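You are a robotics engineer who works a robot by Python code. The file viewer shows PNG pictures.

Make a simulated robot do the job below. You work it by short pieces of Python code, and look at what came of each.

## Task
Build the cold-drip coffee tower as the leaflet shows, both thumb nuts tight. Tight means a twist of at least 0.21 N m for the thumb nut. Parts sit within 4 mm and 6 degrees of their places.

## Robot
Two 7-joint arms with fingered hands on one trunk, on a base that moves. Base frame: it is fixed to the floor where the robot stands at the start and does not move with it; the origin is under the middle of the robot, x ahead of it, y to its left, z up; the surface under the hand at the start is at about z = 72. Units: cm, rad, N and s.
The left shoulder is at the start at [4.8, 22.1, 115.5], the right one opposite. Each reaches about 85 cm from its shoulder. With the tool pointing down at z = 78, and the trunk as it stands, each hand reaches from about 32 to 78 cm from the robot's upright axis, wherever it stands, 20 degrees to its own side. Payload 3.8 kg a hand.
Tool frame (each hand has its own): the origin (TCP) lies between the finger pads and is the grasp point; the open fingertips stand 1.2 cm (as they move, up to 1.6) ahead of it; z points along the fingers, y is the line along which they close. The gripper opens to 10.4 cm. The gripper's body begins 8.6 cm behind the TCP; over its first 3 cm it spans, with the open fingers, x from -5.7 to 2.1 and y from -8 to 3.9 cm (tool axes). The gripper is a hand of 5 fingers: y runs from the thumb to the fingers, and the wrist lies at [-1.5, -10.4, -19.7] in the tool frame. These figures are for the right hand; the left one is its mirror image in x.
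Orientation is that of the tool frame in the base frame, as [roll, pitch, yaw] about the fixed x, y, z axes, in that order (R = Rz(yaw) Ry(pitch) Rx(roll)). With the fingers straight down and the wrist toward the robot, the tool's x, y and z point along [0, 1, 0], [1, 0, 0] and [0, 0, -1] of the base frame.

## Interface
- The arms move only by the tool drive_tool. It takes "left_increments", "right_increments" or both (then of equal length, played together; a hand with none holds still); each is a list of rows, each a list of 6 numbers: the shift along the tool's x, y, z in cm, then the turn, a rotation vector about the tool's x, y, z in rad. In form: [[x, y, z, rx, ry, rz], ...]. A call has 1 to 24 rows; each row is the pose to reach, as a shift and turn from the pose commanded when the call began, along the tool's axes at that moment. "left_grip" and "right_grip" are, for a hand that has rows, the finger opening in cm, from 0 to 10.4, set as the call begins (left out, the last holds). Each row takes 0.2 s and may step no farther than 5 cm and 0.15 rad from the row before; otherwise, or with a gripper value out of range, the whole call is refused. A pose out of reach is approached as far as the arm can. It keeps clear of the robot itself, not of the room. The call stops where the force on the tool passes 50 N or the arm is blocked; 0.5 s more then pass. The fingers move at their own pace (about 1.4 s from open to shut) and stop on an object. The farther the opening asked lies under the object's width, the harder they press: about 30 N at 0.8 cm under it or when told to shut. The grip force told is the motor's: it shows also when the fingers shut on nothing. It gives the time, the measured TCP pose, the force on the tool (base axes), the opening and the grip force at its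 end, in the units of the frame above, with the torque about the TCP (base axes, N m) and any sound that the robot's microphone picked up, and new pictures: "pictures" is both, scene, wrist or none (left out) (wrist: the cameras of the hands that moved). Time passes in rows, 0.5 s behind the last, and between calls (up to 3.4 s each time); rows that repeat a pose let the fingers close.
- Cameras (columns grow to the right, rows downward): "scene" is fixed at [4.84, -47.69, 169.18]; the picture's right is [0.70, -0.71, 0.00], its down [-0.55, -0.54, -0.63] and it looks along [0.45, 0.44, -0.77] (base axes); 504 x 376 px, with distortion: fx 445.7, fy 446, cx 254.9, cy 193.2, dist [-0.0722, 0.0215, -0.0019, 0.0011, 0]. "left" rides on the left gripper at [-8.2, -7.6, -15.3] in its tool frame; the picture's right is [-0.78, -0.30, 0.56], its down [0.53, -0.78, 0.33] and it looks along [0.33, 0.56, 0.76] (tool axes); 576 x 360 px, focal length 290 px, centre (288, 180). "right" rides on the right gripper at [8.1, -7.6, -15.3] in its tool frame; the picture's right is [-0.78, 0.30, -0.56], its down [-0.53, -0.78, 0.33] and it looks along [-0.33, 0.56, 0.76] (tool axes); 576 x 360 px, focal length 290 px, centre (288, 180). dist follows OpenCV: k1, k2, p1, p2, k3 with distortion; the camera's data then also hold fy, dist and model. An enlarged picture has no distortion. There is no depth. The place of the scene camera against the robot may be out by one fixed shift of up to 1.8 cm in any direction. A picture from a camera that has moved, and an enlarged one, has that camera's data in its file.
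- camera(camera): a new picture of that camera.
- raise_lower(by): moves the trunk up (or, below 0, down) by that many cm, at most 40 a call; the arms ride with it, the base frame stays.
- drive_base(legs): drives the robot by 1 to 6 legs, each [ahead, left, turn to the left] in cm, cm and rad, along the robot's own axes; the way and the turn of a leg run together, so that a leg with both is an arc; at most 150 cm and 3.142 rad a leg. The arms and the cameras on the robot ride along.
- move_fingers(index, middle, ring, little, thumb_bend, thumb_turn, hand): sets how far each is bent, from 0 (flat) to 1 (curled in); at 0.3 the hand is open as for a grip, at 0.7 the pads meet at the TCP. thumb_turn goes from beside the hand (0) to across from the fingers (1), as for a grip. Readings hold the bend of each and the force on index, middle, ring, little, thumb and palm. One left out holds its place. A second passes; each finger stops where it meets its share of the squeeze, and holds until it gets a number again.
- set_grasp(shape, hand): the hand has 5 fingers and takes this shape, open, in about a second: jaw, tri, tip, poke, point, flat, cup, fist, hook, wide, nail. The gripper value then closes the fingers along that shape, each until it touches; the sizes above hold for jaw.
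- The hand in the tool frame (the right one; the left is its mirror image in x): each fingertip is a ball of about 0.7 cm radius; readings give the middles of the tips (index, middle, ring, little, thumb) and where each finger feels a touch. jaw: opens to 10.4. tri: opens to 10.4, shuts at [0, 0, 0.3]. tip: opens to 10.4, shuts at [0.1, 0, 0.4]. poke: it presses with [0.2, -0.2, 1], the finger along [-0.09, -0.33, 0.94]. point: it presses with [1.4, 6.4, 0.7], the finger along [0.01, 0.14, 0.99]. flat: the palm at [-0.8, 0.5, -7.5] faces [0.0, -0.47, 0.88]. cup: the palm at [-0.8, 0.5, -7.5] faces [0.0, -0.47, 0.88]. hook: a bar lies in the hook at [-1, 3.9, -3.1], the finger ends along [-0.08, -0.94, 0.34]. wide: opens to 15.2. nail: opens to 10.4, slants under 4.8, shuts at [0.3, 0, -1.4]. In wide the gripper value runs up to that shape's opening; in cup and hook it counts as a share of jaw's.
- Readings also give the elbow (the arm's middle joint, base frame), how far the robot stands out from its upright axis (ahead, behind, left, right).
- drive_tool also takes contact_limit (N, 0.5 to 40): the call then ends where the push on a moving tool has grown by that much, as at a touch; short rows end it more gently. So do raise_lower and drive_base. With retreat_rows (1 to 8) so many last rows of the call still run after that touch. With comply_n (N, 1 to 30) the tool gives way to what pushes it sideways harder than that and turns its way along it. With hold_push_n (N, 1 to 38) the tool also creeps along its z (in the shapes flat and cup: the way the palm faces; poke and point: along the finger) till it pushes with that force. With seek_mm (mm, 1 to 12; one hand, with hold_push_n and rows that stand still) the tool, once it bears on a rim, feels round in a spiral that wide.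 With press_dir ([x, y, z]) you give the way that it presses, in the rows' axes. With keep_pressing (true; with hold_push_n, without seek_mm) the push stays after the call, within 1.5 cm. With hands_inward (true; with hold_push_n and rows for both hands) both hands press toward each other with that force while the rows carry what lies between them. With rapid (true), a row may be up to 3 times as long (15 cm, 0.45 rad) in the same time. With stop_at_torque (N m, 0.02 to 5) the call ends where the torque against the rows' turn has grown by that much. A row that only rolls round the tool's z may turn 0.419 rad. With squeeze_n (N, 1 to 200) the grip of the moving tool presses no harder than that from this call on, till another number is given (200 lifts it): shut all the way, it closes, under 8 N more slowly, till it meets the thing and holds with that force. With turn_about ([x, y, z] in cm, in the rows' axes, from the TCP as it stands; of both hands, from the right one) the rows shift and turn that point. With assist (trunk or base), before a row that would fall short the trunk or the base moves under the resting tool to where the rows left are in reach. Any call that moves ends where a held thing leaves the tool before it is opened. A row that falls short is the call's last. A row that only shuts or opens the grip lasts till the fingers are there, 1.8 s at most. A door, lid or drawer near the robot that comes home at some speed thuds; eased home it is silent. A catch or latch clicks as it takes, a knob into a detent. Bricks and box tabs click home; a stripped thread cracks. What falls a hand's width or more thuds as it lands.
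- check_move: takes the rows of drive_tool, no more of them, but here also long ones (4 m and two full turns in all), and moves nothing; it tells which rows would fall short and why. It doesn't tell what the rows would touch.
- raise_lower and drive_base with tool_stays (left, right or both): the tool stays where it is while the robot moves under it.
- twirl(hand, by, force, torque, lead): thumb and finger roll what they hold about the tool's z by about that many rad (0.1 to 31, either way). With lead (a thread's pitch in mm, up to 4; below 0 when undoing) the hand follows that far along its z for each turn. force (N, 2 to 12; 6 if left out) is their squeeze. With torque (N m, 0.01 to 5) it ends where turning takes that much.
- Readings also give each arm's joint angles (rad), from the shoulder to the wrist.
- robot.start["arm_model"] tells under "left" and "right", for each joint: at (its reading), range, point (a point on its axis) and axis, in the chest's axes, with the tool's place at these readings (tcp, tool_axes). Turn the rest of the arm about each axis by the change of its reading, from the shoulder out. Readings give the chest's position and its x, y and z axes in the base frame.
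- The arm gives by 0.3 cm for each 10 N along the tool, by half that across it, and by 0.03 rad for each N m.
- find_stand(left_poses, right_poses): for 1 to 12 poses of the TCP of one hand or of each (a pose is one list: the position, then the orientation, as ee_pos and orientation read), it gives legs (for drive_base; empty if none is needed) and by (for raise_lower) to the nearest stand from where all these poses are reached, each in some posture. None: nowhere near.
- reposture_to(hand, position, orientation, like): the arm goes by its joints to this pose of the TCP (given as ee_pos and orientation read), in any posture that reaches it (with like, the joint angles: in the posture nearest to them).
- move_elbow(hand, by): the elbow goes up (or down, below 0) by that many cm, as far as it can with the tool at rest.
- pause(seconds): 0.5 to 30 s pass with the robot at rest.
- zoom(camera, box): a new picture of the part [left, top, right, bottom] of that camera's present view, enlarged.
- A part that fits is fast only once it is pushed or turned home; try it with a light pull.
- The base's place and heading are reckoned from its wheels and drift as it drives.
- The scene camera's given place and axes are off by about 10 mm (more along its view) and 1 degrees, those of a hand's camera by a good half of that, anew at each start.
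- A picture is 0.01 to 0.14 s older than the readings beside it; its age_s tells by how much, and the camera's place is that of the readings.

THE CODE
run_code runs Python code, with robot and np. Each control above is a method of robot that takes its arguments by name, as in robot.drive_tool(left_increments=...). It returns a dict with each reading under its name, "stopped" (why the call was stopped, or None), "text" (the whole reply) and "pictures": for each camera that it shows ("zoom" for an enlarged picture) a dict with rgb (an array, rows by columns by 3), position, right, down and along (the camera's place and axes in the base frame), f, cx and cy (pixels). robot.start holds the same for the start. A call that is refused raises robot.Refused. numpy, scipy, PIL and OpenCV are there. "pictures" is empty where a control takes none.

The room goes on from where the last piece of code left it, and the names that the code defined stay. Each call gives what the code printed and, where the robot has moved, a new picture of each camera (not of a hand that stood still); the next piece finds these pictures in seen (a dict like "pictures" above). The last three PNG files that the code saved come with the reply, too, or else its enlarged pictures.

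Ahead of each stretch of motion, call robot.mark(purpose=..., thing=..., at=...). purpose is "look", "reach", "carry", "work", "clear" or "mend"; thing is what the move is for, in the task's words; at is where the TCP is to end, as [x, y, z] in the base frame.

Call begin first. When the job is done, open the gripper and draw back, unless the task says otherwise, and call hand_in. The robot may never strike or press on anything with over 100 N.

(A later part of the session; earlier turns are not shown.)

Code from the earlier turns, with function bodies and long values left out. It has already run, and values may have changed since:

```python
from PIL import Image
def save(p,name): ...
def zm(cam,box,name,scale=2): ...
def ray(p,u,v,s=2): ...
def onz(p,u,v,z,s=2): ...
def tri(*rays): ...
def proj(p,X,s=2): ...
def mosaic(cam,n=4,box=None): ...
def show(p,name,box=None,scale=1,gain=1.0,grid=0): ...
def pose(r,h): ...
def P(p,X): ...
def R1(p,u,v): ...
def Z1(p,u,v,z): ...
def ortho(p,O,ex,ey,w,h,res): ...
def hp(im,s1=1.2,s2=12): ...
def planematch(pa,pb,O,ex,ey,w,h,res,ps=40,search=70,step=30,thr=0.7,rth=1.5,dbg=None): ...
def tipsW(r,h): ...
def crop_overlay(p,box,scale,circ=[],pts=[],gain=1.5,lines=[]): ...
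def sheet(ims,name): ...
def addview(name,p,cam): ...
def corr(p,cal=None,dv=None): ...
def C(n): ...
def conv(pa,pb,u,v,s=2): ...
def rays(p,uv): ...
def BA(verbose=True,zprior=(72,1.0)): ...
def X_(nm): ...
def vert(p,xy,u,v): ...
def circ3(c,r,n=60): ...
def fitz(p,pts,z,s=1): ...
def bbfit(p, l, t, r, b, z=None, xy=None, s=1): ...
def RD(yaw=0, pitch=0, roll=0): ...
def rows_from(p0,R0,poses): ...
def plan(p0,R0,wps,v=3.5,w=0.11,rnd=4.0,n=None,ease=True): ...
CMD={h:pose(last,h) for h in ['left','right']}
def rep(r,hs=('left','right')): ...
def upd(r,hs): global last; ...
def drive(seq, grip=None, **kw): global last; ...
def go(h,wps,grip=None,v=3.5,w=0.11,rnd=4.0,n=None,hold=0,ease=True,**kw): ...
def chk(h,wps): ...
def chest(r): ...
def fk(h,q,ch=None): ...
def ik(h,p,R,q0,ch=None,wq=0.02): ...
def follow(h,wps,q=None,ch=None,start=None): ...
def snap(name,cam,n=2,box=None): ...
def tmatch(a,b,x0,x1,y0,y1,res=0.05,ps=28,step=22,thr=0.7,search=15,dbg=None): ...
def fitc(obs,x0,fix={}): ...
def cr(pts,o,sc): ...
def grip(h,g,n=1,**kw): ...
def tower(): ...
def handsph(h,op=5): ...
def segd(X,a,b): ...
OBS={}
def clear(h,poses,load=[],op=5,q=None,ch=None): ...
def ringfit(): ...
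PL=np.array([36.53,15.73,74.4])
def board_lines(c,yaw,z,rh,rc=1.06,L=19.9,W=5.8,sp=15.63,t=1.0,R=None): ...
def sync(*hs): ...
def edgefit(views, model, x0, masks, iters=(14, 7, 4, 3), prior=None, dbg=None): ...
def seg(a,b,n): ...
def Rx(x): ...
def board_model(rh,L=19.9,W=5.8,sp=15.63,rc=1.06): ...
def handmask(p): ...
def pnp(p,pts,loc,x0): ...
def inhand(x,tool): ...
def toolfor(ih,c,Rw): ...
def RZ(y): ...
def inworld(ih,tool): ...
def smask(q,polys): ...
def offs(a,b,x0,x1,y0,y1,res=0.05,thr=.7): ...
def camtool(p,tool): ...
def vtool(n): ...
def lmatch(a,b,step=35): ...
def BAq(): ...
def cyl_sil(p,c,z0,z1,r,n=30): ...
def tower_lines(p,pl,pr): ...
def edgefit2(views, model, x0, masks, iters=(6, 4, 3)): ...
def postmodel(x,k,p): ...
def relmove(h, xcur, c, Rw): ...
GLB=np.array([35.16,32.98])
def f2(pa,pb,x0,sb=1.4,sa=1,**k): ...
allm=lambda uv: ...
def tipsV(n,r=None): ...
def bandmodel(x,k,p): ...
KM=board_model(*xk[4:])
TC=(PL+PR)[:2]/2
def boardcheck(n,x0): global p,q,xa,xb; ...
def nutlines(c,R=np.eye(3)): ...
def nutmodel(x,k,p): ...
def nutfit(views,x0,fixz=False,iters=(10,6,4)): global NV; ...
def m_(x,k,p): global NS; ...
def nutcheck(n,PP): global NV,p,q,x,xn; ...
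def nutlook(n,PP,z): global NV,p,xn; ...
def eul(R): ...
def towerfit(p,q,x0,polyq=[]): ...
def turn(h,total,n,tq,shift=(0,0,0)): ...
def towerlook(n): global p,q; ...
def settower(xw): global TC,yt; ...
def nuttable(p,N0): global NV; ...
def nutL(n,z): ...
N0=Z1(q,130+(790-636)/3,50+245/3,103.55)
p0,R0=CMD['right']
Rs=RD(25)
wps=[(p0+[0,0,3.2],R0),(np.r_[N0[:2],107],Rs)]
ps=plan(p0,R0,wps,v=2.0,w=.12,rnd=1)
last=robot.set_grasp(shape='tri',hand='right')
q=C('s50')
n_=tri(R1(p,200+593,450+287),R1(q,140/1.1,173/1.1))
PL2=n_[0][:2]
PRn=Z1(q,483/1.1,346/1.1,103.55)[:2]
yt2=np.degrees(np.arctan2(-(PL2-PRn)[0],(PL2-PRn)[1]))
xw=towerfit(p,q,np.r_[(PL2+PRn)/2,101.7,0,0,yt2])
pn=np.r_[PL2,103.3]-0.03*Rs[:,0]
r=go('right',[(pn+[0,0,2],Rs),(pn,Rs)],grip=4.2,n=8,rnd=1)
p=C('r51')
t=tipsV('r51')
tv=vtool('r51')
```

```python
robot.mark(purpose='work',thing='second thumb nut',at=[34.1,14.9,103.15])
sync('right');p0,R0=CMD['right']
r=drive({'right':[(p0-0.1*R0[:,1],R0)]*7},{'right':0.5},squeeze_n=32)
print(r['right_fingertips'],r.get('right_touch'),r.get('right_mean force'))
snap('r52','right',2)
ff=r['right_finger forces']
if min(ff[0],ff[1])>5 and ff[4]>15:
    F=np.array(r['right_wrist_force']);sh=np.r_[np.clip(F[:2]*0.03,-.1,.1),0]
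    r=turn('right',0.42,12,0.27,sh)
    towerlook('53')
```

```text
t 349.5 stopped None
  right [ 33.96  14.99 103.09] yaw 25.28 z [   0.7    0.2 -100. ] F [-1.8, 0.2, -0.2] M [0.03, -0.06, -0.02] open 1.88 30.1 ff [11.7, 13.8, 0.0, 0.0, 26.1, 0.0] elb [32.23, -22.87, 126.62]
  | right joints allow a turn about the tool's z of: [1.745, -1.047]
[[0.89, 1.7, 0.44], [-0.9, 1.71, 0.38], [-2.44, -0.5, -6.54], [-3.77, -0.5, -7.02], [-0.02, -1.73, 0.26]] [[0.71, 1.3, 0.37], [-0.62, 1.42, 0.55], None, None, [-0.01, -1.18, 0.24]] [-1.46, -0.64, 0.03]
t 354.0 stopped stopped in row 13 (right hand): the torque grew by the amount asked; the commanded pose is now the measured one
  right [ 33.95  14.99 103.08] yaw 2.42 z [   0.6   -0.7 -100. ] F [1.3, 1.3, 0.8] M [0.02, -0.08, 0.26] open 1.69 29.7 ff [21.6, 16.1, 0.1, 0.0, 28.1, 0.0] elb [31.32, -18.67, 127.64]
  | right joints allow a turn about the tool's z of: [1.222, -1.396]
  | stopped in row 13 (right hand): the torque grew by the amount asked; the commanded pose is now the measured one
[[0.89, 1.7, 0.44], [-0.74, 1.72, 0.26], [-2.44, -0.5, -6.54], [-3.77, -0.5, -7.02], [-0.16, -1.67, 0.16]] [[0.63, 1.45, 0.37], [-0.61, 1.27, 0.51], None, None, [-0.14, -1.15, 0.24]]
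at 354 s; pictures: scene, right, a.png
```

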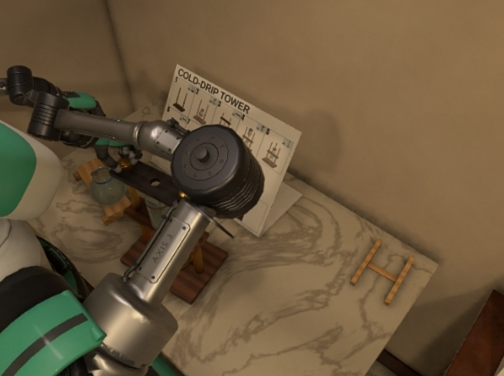

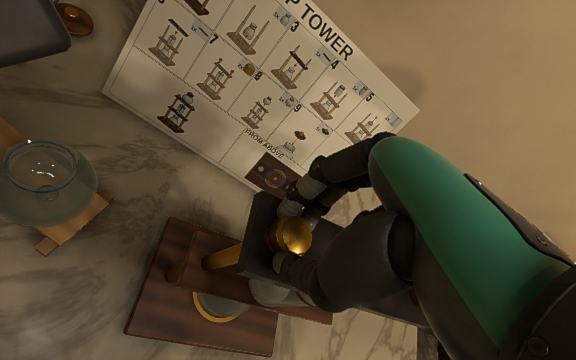

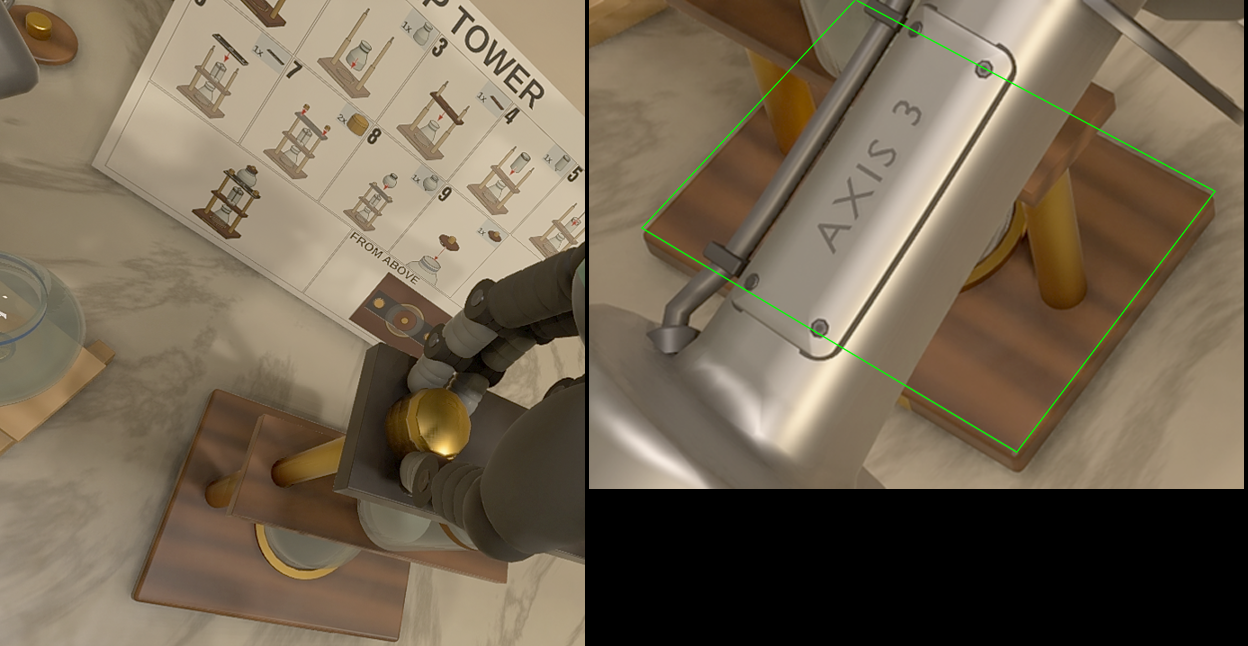

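```python
ms=[last['right_moment'][2]]
for i in range(2):
    last=robot.pause(seconds=0.5);ms.append(last['right_moment'][2])
print(ms,last['right_mean force'],last.get('right_touch'))
sheet([crop_overlay(C(n),[510,400,660,550],3,gain=1.7) for n in ('r52','r53')],'b.png')
```

```text
[0.26, 0.33, 0.27] [1.16, 0.73, 0.61] [[0.66, 1.41, 0.43], [-0.53, 1.29, 0.54], None, None, [-0.08, -1.27, 0.13]]
at 355 s; pictures: scene, b.png
```

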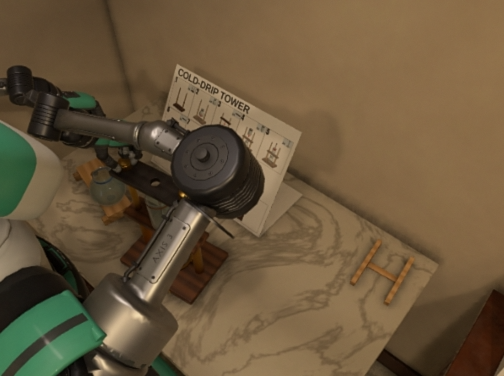

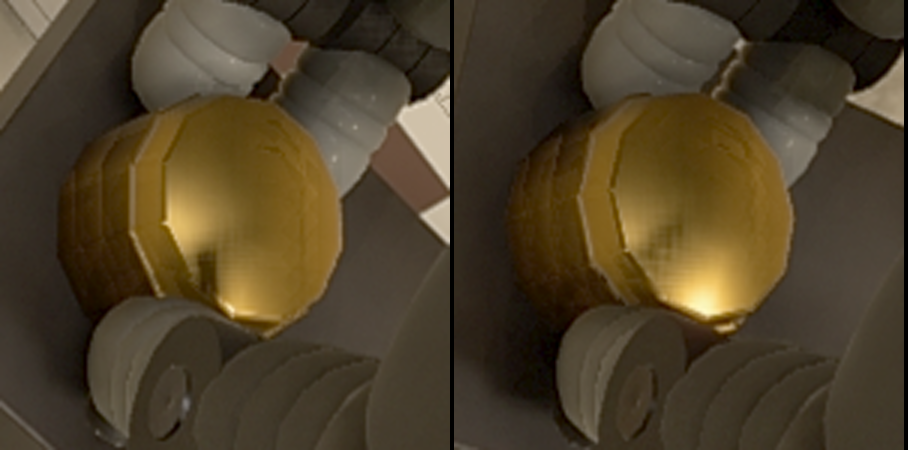

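```python
vs=[C('l13'),C('s0c'),C('r46'),C('r38')]
def gband(x,k,p):
    c=np.array([x[0],x[1],x[2]]);d=p['position'][:2]-c[:2];a0=np.arctan2(d[1],d[0]);th=a0+np.linspace(-1.1,1.1,50)
    arc=lambda z,r:np.stack([c[0]+r*np.cos(th),c[1]+r*np.sin(th),0*th+z],1)
    return [arc(c[2],x[3]),arc(c[2]+x[4],x[3])]
xg=edgefit2(vs[1:],gband,[*GLB,84.14,2.68,0.55],[None]*3,iters=(6,4,3));print(xg)
GLB=xg[:2].copy()
p=C('s0c');prof=[(85.2,2.62),(83.6,2.62),(82.5,3.5),(81,4.3),(79.5,4.45)]
sheet([crop_overlay(p,[130,320,400,610],2.4,lines=[circ3([*GLB,z],r_) for z,r_ in prof[::2]]+gband(xg,0,p),gain=1.7),crop_overlay(C('r38'),[0,50,260,360],2.2,lines=[circ3([*GLB,z],r_) for z,r_ in prof[::2]],gain=1.7)],'a.png')
sync('left','right')
Rg_=RD(5);pg_=np.r_[GLB,84.8]-0.25*Rg_[:,0];Rp=RD(-2)
chk('left',[(pg_+[0,0,4],Rg_),(pg_,Rg_),(pg_+[0,0,6],Rg_),([41,30,105],Rg_),([43,18,115],Rp)])
```

```text
n [98, 98, 90] med [0.24, 0.22, 0.51] sd [0.01 0.02 0.02 0.01 0.01]
[35.11 33.05 83.98  2.61  0.57]
left hand would fall short: row 1, 3, 4 (row 1: joint 4 at its end (1 is at the shoulder); short by 2.1 cm and 0.0 rad; another posture of the arm reaches the last pose; with assist the robot looks for a place from which the rows are in reach)
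left fingertips at the last pose, as now bent (base frame): [[45.2, 18.0, 114.5], [42.5, 18.9, 119.6], [42.3, 20.6, 120.4], [42.2, 21.8, 121.1], [40.5, 18.2, 114.6]]
at 355 s; pictures: scene, a.png
```

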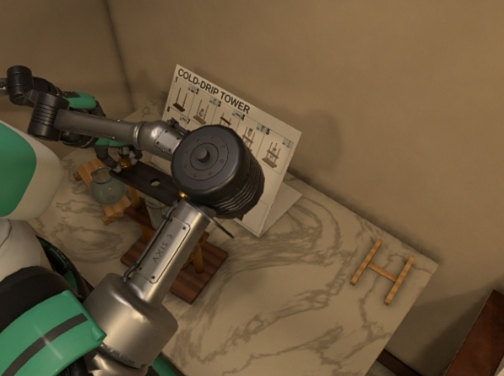

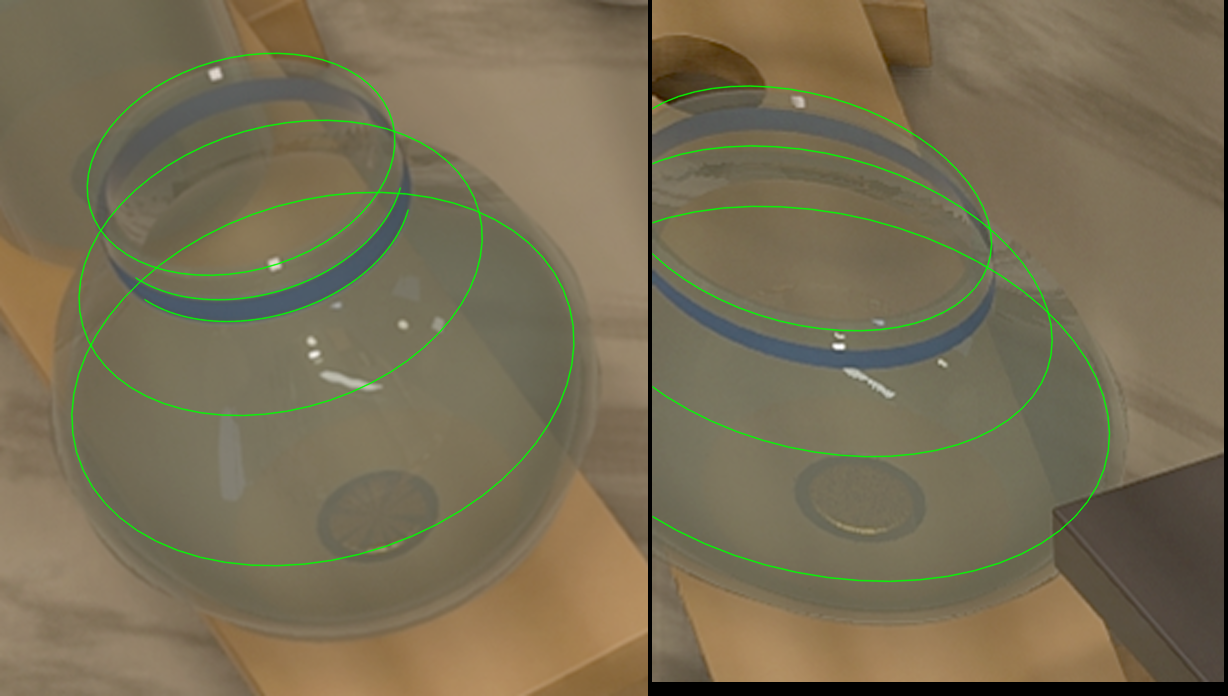

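```python
Rg_=RD(-30);pg_=np.r_[GLB,84.9]-0.25*Rg_[:,0]
chk('left',[(pg_+[1,1.5,6],Rg_),(pg_+[0,0,3],Rg_),(pg_,Rg_),(pg_+[0,0,6],Rg_),([38,32,105],Rg_),([38,26,115],Rg_)])
p0,R0=CMD['right']
wr=[(p0+[0,0,4.5],R0),([40,0,109],RD(8)),([48,-20,106],RD(10))]
chk('right',wr);psr=plan(p0,R0,wr,v=3.4);print(len(psr));clear('right',psr,op=4.2);
```

```text
every row is in reach
left fingertips at the last pose, as now bent (base frame): [[39.9, 25.0, 114.5], [37.9, 27.0, 119.6], [38.5, 28.6, 120.4], [39.0, 29.7, 121.1], [35.8, 27.3, 114.6]]
every row is in reach
right fingertips at the last pose, as now bent (base frame): [[49.3, -19.1, 105.5], [49.5, -20.7, 105.6], [47.7, -22.8, 112.5], [47.9, -24.0, 113.0], [46.2, -20.5, 105.7]]
15
{'PL': (1.7, 0, 7), 'PR': (4.8, 6, 6), 'wall': (27.6, 14, 11), 'ikerr': (-0.0, 14, 0), 'leaf': (24.7, 11, 7), 'globe': (23.6, 0, 7), 'cyl': (7.6, 0, 8), 'br0': (14.9, 0, 6), 'br1': (15.1, 0, 6), 'br2': (15.0, 0, 7), 'bk0': (1.3, 0, 6), 'bk1': (2.3, 0, 8), 'bk2': (1.4, 0, 7)} qmin [ 2.02 -0.02 -1.6   1.89 -1.81  1.28 -2.31] qmax [ 2.17  1.2  -1.53  2.23 -1.74  1.63 -1.26]
at 355 s; pictures: scene
```

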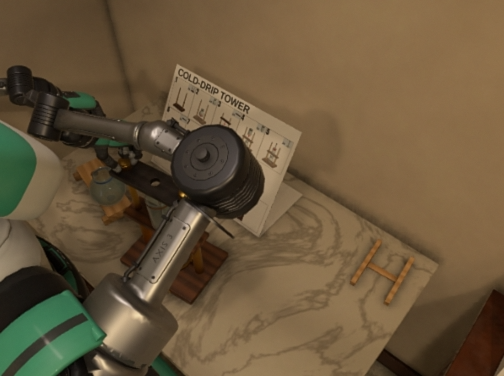

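```python
robot.mark(purpose='clear',thing='second thumb nut',at=[48,-20,106])
r=grip('right',4.2)
robot.mark(purpose='reach',thing='glass globe',at=[float(x) for x in pg_])
last=robot.set_grasp(shape='jaw',hand='left')
sync('left','right');p0,R0=CMD['right']
wr=[(p0+[0,0,4.5],R0),([40,0,109],RD(8)),([48,-20,106],RD(10))]
psr=plan(p0,R0,wr,v=3.4)
psl=plan(*CMD['left'],[(pg_+[1,1.5,6.5],Rg_),(pg_+[0,0,3],Rg_)],n=len(psr),rnd=2)
r=drive({'left':psl,'right':psr},{'left':8.0});print(r['left_joint angles'])
p=snap('l54','left',3);q=snap('s54','scene',5,[70,130,250,310])
tmatch('s0','l54',20,70,15,60,thr=.65);tmatch('l13','l54',20,70,15,60,thr=.65);lmatch('s7','l54',30);BAq();p=C('l54');q=C('s54')
Image.fromarray(crop_overlay(p,[650,400,1300,1080],1.1,[(x,.6) for x in tipsV('l54')],lines=[circ3([*GLB,85.2],2.6),circ3([*GLB,83.98],2.61)],gain=1.7)).save('a.png')
Image.fromarray(crop_overlay(q,[0,0,q['rgb'].shape[1],q['rgb'].shape[0]],1.1,lines=KM(xw),gain=1.7)).save('b.png')
```

```text
t 356.7 stopped None
  right [ 33.94  14.95 103.1 ] yaw 1.90 z [   0.4   -0.7 -100. ] F [0.3, 0.0, -0.8] M [0.01, 0.0, -0.02] open 4.31 0.0 ff [0.1, 0.0, 0.0, 0.0, 0.1, 0.0] elb [31.09, -18.7, 127.6]
  | right joints allow a turn about the tool's z of: [1.222, -1.396]
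t 361.0 stopped None
  left [34.98 32.92 87.85] yaw -30.01 z [   0.2    0.1 -100. ] F [-0.3, -0.5, 0.1] M [-0.01, -0.01, 0.01] open 8.09 0.1 ff [0.1, 0.1, 0.0, 0.0, 0.0, 0.0] elb [-2.66, 50.46, 118.28]
  right [ 48.09 -20.14 106.08] yaw 10.21 z [  -0.1    0.4 -100. ] F [-0.7, 0.1, 0.3] M [0.02, -0.01, -0.04] open 4.31 0.1 ff [0.1, 0.1, 0.0, 0.0, 0.0, 0.1] elb [17.31, -48.42, 119.54]
  | left joints allow a turn about the tool's z of: [3.316, -0.349]
  | right joints allow a turn about the tool's z of: [5.585, -0.349]
[1.344, 1.939, -1.564, 2.37, 1.489, -0.607, -0.112]
s0 l54 123
l13 l54 58
s7 l54 leaf 111
scene [ 1.75 -1.22  2.17] [0.42 0.32 0.09] sd [0.08 0.05 0.08] [0.02 0.04 0.04]
left [-0.66 -0.34 -1.42] [-0.01  0.11  0.08] sd [0.06 0.05 0.07] [0.06 0.06 0.06]
right [-0.38 -0.25 -0.6 ] [ 0.44  0.49 -0.64] sd [0.05 0.04 0.06] [0.05 0.04 0.05]
table 72.17 0.07
[('r9r46', 0.005), ('s7r50', 0.009), ('r46r50', 0.005), ('s7r51', 0.01), ('r50r51', 0.005), ('s7l54', 0.011)]
at 361 s; pictures: scene, right, left, a.png, b.png
```

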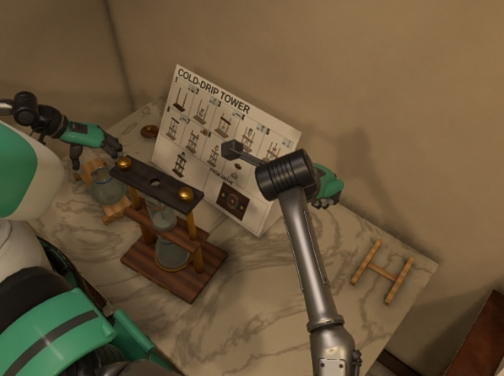

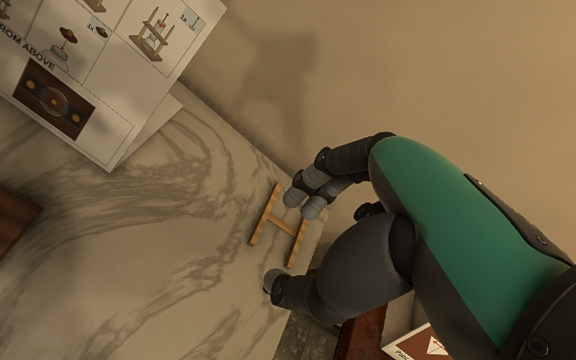

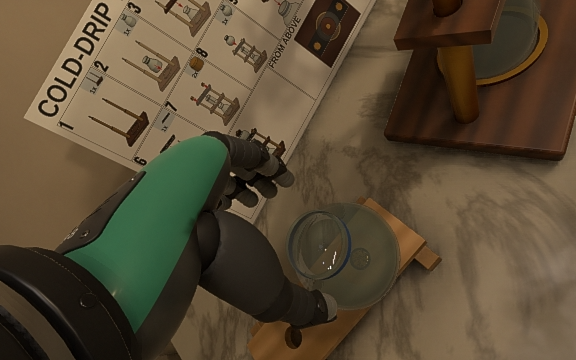

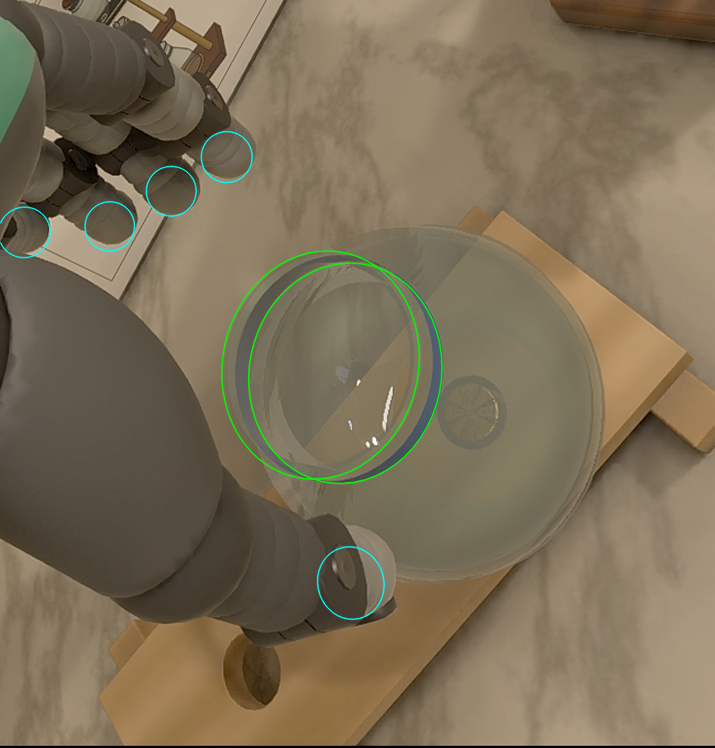

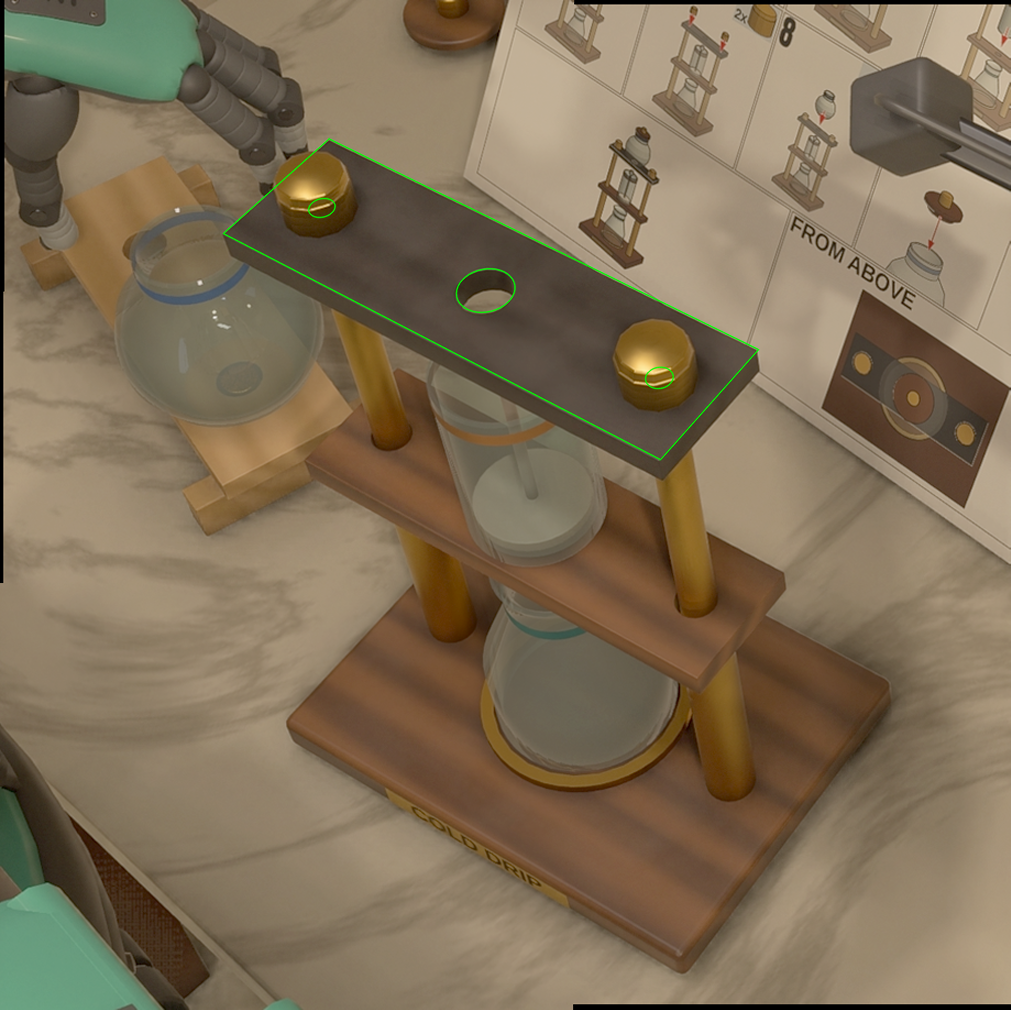

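```python
CMD['left']=vtool('l54');pg_[2]=84.7
r=go('left',[(pg_,Rg_)],n=4)
sync('left');r=grip('left',3.8,squeeze_n=15);print(r['left_fingertips'],r.get('left_touch'))
p=snap('l55','left',3);tmatch('l54','l55',20,70,15,60,thr=.65);lmatch('s7','l55',30);BAq();p=C('l55');tv=vtool('l55');offg=tv[1].T@(np.r_[GLB,75.4]-tv[0]);print(offg)
Image.fromarray(crop_overlay(p,[650,450,1300,1000],1.1,lines=[circ3([*GLB,85.2],2.6),circ3([*GLB,83.98],2.61),circ3([*GLB,75.44],1.12)],gain=1.7)).save('a.png')
sync('left');p0,R0=CMD['left']
ptg=np.r_[TC,101.78]-Rg_@offg;print(ptg)
OBS.pop('globe');OBS['nutL']=([*PL[:2],102.3],[*PL[:2],102.6],1.6)
wl=[(p0+[0,0,5],R0),([38,32,106],R0),([38,25,117.5],R0),(ptg+[0.5,4,6.5],R0),(ptg+[0,0,4],R0)]
chk('left',wl+[(ptg,R0)]);ps=plan(p0,R0,wl,v=2.8);print(len(ps));clear('left',ps,op=5.2,load=[[.25,0,5.2,4.8],[.25,0,10.8,1.2]]);
```

```text
t 362.2 stopped None
  left [35.05 32.89 84.72] yaw -30.01 z [   0.2    0.1 -100. ] F [0.5, 0.3, 0.7] M [-0.01, 0.01, -0.02] open 8.09 0.1 ff [0.1, 0.1, 0.0, 0.1, 0.1, 0.1] elb [-0.9, 50.94, 118.14]
  | left joints allow a turn about the tool's z of: [3.316, 0.0]
t 363.7 stopped None
  left [35.05 32.88 84.74] yaw -30.01 z [   0.4    0.2 -100. ] F [-0.2, 0.5, 0.3] M [0.03, 0.0, -0.04] open 4.32 15.5 ff [8.4, 5.3, 0.0, 0.0, 13.4, 0.0] elb [-0.9, 50.94, 118.14]
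  | left joints allow a turn about the tool's z of: [3.316, 0.0]
[[-0.6, 2.92, 0.36], [1.2, 2.89, 0.33], [2.66, 2.24, 0.03], [4.25, 2.39, -1.18], [0.02, -3.08, 0.38]] [[-0.38, 2.45, 0.43], [0.96, 2.37, 0.47], None, None, [0.03, -2.56, 0.21]]
l54 l55 218
s7 l55 leaf 101
scene [ 1.74 -1.22  2.16] [0.42 0.32 0.09] sd [0.08 0.05 0.08] [0.02 0.04 0.04]
left [-0.67 -0.35 -1.4 ] [-0.01  0.11  0.08] sd [0.05 0.05 0.07] [0.06 0.06 0.06]
right [-0.39 -0.26 -0.6 ] [ 0.43  0.49 -0.64] sd [0.05 0.04 0.06] [0.05 0.04 0.05]
table 72.15 0.07
[('s7r50', 0.009), ('r46r50', 0.004), ('s7r51', 0.01), ('r50r51', 0.005), ('s7l54', 0.011), ('s7l55', 0.014)]
[0.23 0.06 9.22]
[ 35.72   7.25 111.  ]
every row is in reach
left fingertips at the last pose, as now bent (base frame): [[38.2, 5.3, 110.4], [39.1, 6.9, 110.4], [39.3, 8.5, 110.8], [40.2, 9.8, 112.0], [33.3, 8.8, 110.6]]
22
{'PL': (3.3, 17, 15), 'PR': (5.4, 21, 14), 'wall': (32.3, 8, 11), 'ikerr': (-0.0, 21, 0), 'leaf': (14.8, 0, 14), 'cyl': (5.8, 21, 15), 'br0': (11.8, 3, 14), 'br1': (10.9, 3, 14), 'br2': (10.2, 3, 14), 'bk0': (2.0, 21, 15), 'bk1': (1.1, 21, 15), 'bk2': (1.9, 21, 15), 'nutL': (2.1, 17, 15)} qmin [ 1.31  0.9  -1.6   2.19  1.43 -1.61 -0.13] qmax [ 1.89  1.97 -0.9   2.39  1.85 -0.54  0.91]
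at 364 s; pictures: scene, left, a.png
```

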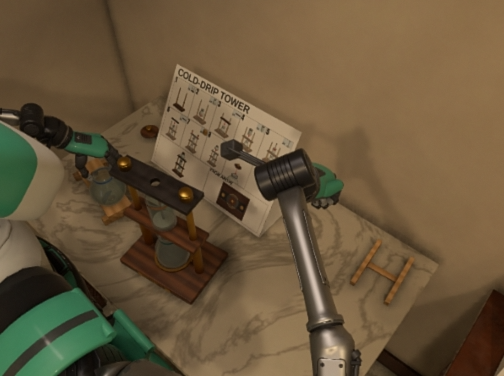

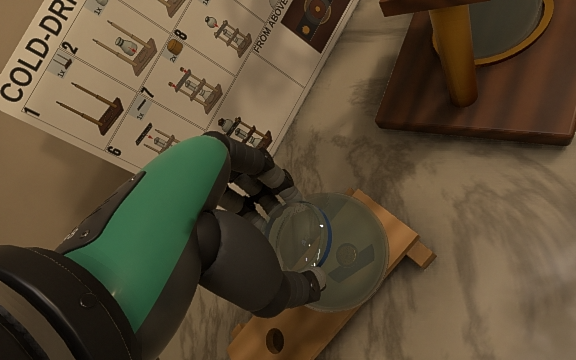

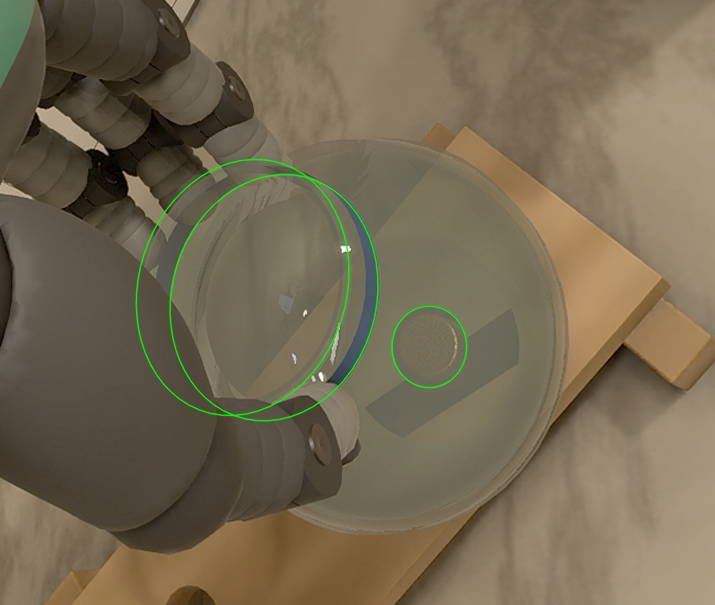

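```python
robot.mark(purpose='carry',thing='glass globe',at=[float(x) for x in ptg])
r=drive({'left':ps});print(r['left_fingertips'],r['left_joint angles'],r['chest position'])
p=snap('l56','left',3);q=snap('s56','scene',6,[100,105,200,210])
tmatch('s0','l56',20,70,-40,10,thr=.65);tmatch('s7','l56',20,80,-40,10,thr=.65);lmatch('s7','l56',30);lmatch('l20','l56',30);BAq();p=C('l56');q=C('s56')
tv=vtool('l56');G=tv[0]+tv[1]@offg;print(G,TC)
gl=lambda G,R=np.eye(3):[G+circ3([0,0,z],r_)@R.T for z,r_ in [(9.8,2.6),(8.58,2.61),(0,1.0)]]
Image.fromarray(crop_overlay(p,[750,450,1400,1050],1.2,lines=gl(G)+KM(xw),gain=1.7)).save('a.png')
Image.fromarray(crop_overlay(q,[0,0,q['rgb'].shape[1],q['rgb'].shape[0]],1.4,lines=gl(G),gain=1.7)).save('b.png')
```

```text
t 369.3 stopped None
  left [ 35.98   7.25 114.97] yaw -29.84 z [  -0.4   -0.4 -100. ] F [-0.1, -0.5, -1.5] M [0.0, 0.02, -0.03] open 4.16 13.7 ff [8.0, 5.9, 0.1, 0.0, 12.7, 0.1] elb [24.28, 43.53, 120.86]
  | left joints allow a turn about the tool's z of: [3.491, -2.793]
[[-0.6, 2.92, 0.36], [1.13, 2.88, 0.55], [2.7, 2.14, -0.01], [4.25, 2.39, -1.18], [-0.11, -3.12, 0.3]] [1.892, 0.911, -1.063, 2.3, 1.599, -1.573, 0.906] [0.74, -0.02, 116.22]
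s0 l56 214
s7 l56 452
s7 l56 leaf 52
l20 l56 leaf 38
scene [ 1.72 -1.19  2.16] [0.44 0.33 0.1 ] sd [0.08 0.05 0.08] [0.02 0.04 0.04]
left [-0.69 -0.35 -1.38] [-0.    0.12  0.08] sd [0.05 0.05 0.07] [0.05 0.05 0.06]
right [-0.4  -0.26 -0.59] [ 0.44  0.49 -0.63] sd [0.05 0.04 0.06] [0.05 0.04 0.05]
table 72.14 0.07
[('s7r51', 0.01), ('r50r51', 0.005), ('s7l54', 0.011), ('s7l55', 0.014), ('s7l56', 0.016), ('l20l56', 0.013)]
[ 35.96   7.52 105.67] [35.89  7.42]
at 369 s; pictures: scene, left, a.png, b.png
```

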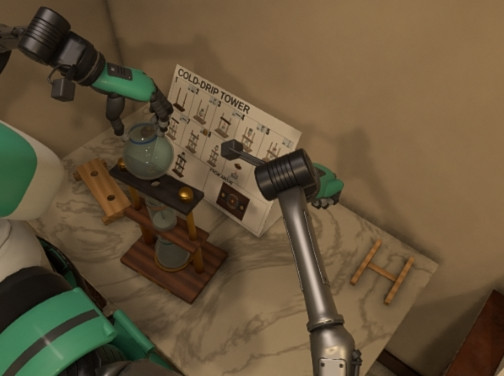

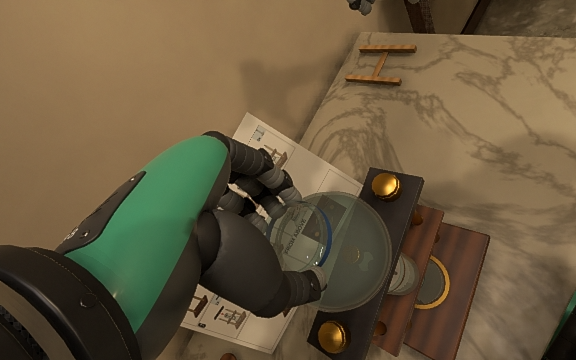

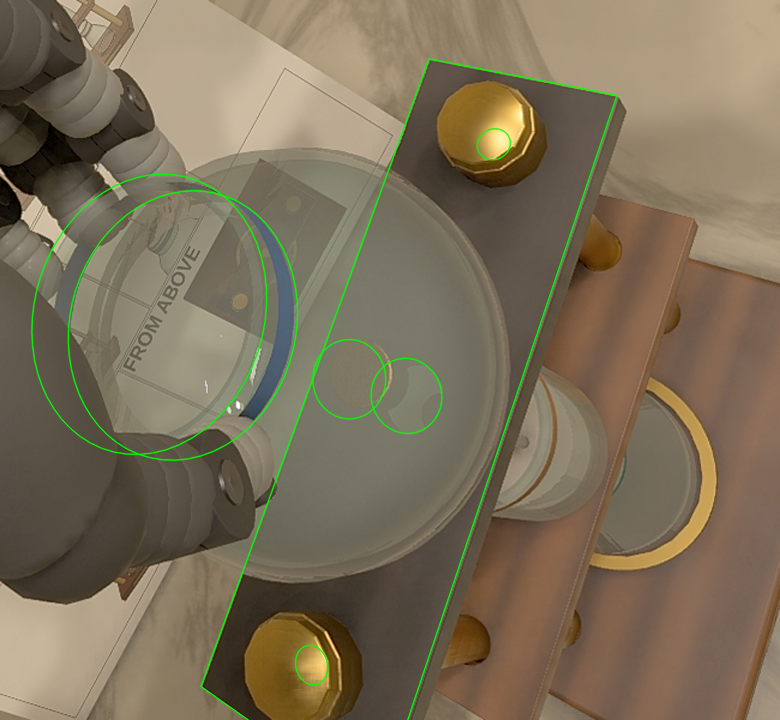

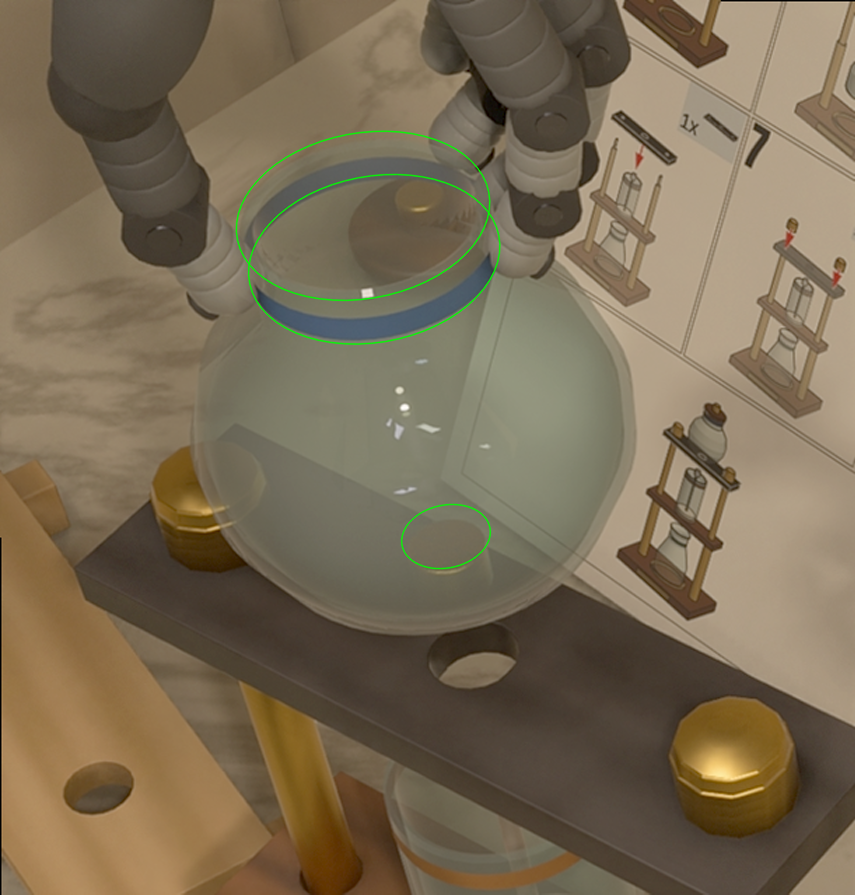

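```python
sync('left');p0,R0=CMD['left'];d=np.array([-0.05,-0.08,0])
ps=[(p0+d+[0,0,-z],R0) for z in [0.3,0.9,1.5,2.1,2.7,3.2,3.55,3.8,4.05,4.3,4.5]]
r=drive({'left':ps},contact_limit=3.5);print(r['left_fingertips'],pose(r,'left')[0]-p0)
q=snap('s57','scene',6,[105,125,195,205]);p=snap('l57','left',3,[250,150,440,340])
G=np.r_[TC,101.78]
sheet([crop_overlay(p,[0,0,p['rgb'].shape[1],p['rgb'].shape[0]],1,gain=1.7),crop_overlay(q,[0,0,q['rgb'].shape[1],q['rgb'].shape[0]],1.3,lines=gl(G),gain=1.7)],'a.png')
```

```text
t 372.1 stopped stopped in row 11 (left hand): the force on the tool changed by as much as was asked; the commanded pose now lies on the row's line, as far along as the tool got
  left [ 35.85   7.36 111.03] yaw -30.07 z [  -0.3   -0.3 -100. ] F [-0.2, -0.4, -0.9] M [-0.02, 0.01, 0.01] open 4.21 14.8 ff [8.0, 6.8, 0.0, 0.0, 13.4, 0.0] elb [23.51, 44.16, 119.01]
  | left joints allow a turn about the tool's z of: [3.665, -2.793]
  | stopped in row 11 (left hand): the force on the tool changed by as much as was asked; the commanded pose now lies on the row's line, as far along as the tool got
[[-0.6, 2.85, 0.36], [1.14, 2.81, 0.48], [2.7, 2.14, -0.01], [4.25, 2.39, -1.18], [0.0, -3.11, 0.25]] [-0.13  0.11 -3.94]
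at 372 s; pictures: scene, left, a.png
```

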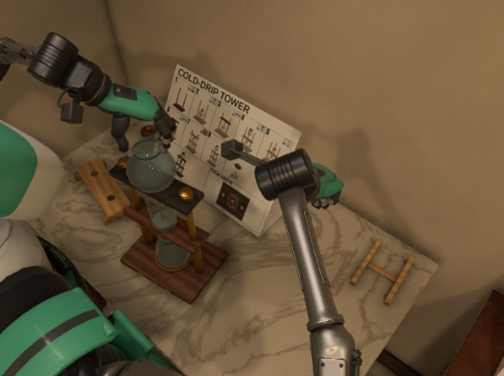

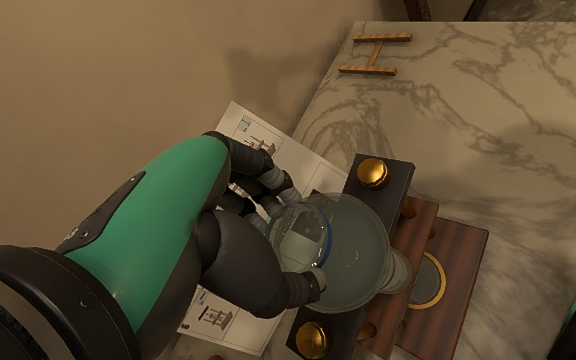

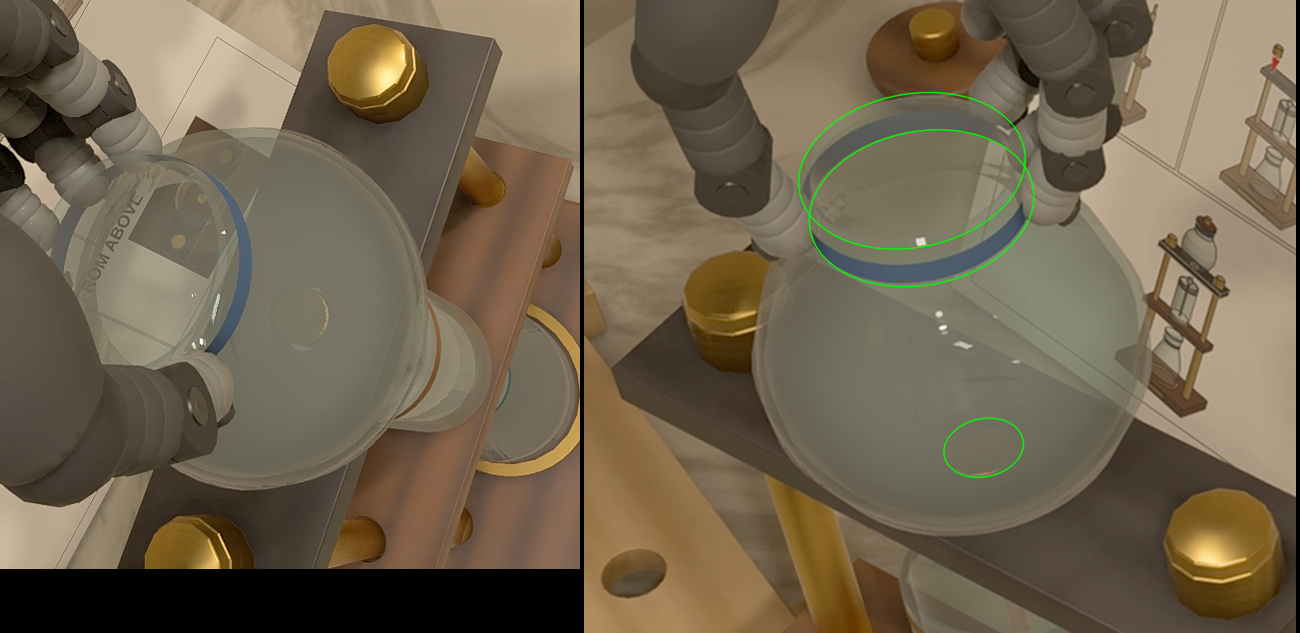

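```python
LK=X_('lk');print(LK)
sync('left');p0,R0=CMD['left']
OBS['globe']=([*TC,105.5],[*TC,107.5],4.9)
for yl in (0,15):
    Rl=RD(yl);pl=np.r_[LK[:2],LK[2]-0.08]+0.05*Rl[:,0]
    wl=[(p0+[0,0,4.5],R0),([42,22,115],RD(-20)),([54,45,97],Rl),(pl+[-0.5,0,9],Rl),(pl+[0,0,3.5],Rl)]
    ps=plan(p0,R0,wl,v=3.6);print(len(ps));chk('left',ps[1::2]+[ps[-1],(pl,Rl)]);print(clear('left',ps+[(pl,Rl)],op=7.6))
```

```text
[59.82 49.14 74.74]
23
every row is in reach
left fingertips at the last pose, as now bent (base frame): [[62.5, 48.7, 74.2], [62.5, 50.4, 74.2], [61.8, 52.0, 74.6], [62.0, 53.6, 75.8], [56.5, 49.3, 74.3]]
{'PL': (9.9, 0, 6), 'PR': (9.6, 0, 7), 'wall': (9.4, 23, 10), 'ikerr': (-0.0, 23, 0), 'leaf': (5.9, 17, 10), 'cyl': (14.6, 0, 6), 'br0': (22.9, 0, 6), 'br1': (23.1, 0, 6), 'br2': (23.0, 0, 7), 'bk0': (9.3, 0, 6), 'bk1': (9.8, 0, 7), 'bk2': (9.4, 0, 7), 'nutL': (8.7, 0, 6), 'globe': (0.6, 0, 6)} qmin [ 1.15  0.93 -1.39  1.01  1.39 -1.58 -0.1 ] qmax [ 1.88  1.5  -1.02  2.36  1.62 -0.53  0.92]
[ 1.15  1.05 -1.38  1.01  1.57 -0.53 -0.1 ]
23
every row is in reach
left fingertips at the last pose, as now bent (base frame): [[62.5, 49.5, 74.2], [62.1, 51.1, 74.2], [61.1, 52.5, 74.6], [60.8, 54.1, 75.8], [56.6, 48.5, 74.3]]
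{'PL': (9.9, 0, 6), 'PR': (9.6, 0, 7), 'wall': (9.3, 23, 10), 'ikerr': (-0.0, 23, 0), 'leaf': (5.1, 23, 12), 'cyl': (14.6, 0, 6), 'br0': (22.9, 0, 6), 'br1': (23.1, 0, 6), 'br2': (23.0, 0, 7), 'bk0': (9.3, 0, 6), 'bk1': (9.8, 0, 7), 'bk2': (9.4, 0, 7), 'nutL': (8.7, 0, 6), 'globe': (0.6, 0, 6)} qmin [ 1.18  0.93 -1.44  1.11  1.14 -1.58  0.54] qmax [ 1.88  1.49 -1.02  2.36  1.62 -0.56  0.92]
[ 1.18  1.07 -1.44  1.11  1.15 -0.56  0.54]
at 372 s; pictures: scene
```

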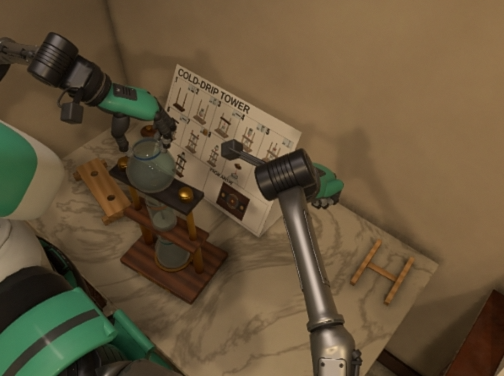

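```python
robot.mark(purpose='clear',thing='glass globe',at=[35.85,7.36,115.5])
r=grip('left',7.6)
sync('left');p0,R0=CMD['left']
Rl=RD(5);pl=np.r_[LK[:2],LK[2]-0.08]+0.05*Rl[:,0]
wl=[(p0+[0,0,5],R0),([42,22,115],RD(-20)),([53,46,97],Rl),(pl+[-0.5,0,9],Rl),(pl+[0,0,3.5],Rl)]
robot.mark(purpose='reach',thing='lid',at=[float(x) for x in pl])
r=go('left',wl,v=3.6);print(r['left_joint angles'])
last=robot.set_grasp(shape='tip',hand='left')
p=snap('l58','left',3);q=snap('s58','scene',5,[100,110,240,310])
tmatch('l17','l58',45,75,25,62,thr=.65);tmatch('l13','l58',45,75,25,62,thr=.65);tmatch('s0','l58',45,75,25,62,thr=.65);lmatch('l6','l58',20);BAq();p=C('l58');q=C('s58')
Image.fromarray(crop_overlay(p,[700,450,1300,1000],1.4,[(x,.6) for x in tipsV('l58')],lines=[circ3(LK,.88),circ3([*LK[:2],73.36],2.95)],gain=1.7)).save('a.png')
Image.fromarray(crop_overlay(q,[0,0,q['rgb'].shape[1],q['rgb'].shape[0]],1.0,lines=gl(G),gain=1.7)).save('b.png')
```

```text
t 373.5 stopped None
  left [ 35.85   7.35 110.99] yaw -30.07 z [  -0.3   -0.3 -100. ] F [-0.8, 0.1, -1.0] M [-0.01, -0.02, 0.03] open 7.71 0.1 ff [0.0, 0.0, 0.0, 0.1, 0.1, 0.1] elb [23.55, 44.34, 119.09]
  | left joints allow a turn about the tool's z of: [3.665, -2.793]
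t 378.6 stopped None
  left [59.45 49.17 78.05] yaw 5.05 z [  -0.3    0.6 -100. ] F [-0.4, -0.1, -0.3] M [0.0, 0.02, 0.01] open 7.72 0.0 ff [0.1, 0.0, 0.1, 0.0, 0.0, 0.0] elb [18.01, 47.37, 108.74]
  | left joints allow a turn about the tool's z of: [0.0, -1.745]
[1.182, 1.131, -1.363, 1.159, 1.353, -0.604, 0.188]
l17 l58 43
l13 l58 44
s0 l58 None
l6 l58 leaf None
scene [ 1.72 -1.19  2.15] [0.43 0.33 0.1 ] sd [0.08 0.05 0.08] [0.02 0.04 0.04]
left [-0.69 -0.35 -1.39] [0.01 0.11 0.08] sd [0.05 0.05 0.07] [0.05 0.05 0.05]
right [-0.4  -0.26 -0.59] [ 0.44  0.5  -0.63] sd [0.05 0.04 0.06] [0.05 0.04 0.04]
table 72.14 0.07
[('s7r51', 0.01), ('r50r51', 0.005), ('s7l54', 0.011), ('s7l55', 0.014), ('s7l56', 0.016), ('l20l56', 0.013)]
at 383 s; pictures: scene, left, a.png, b.png
```

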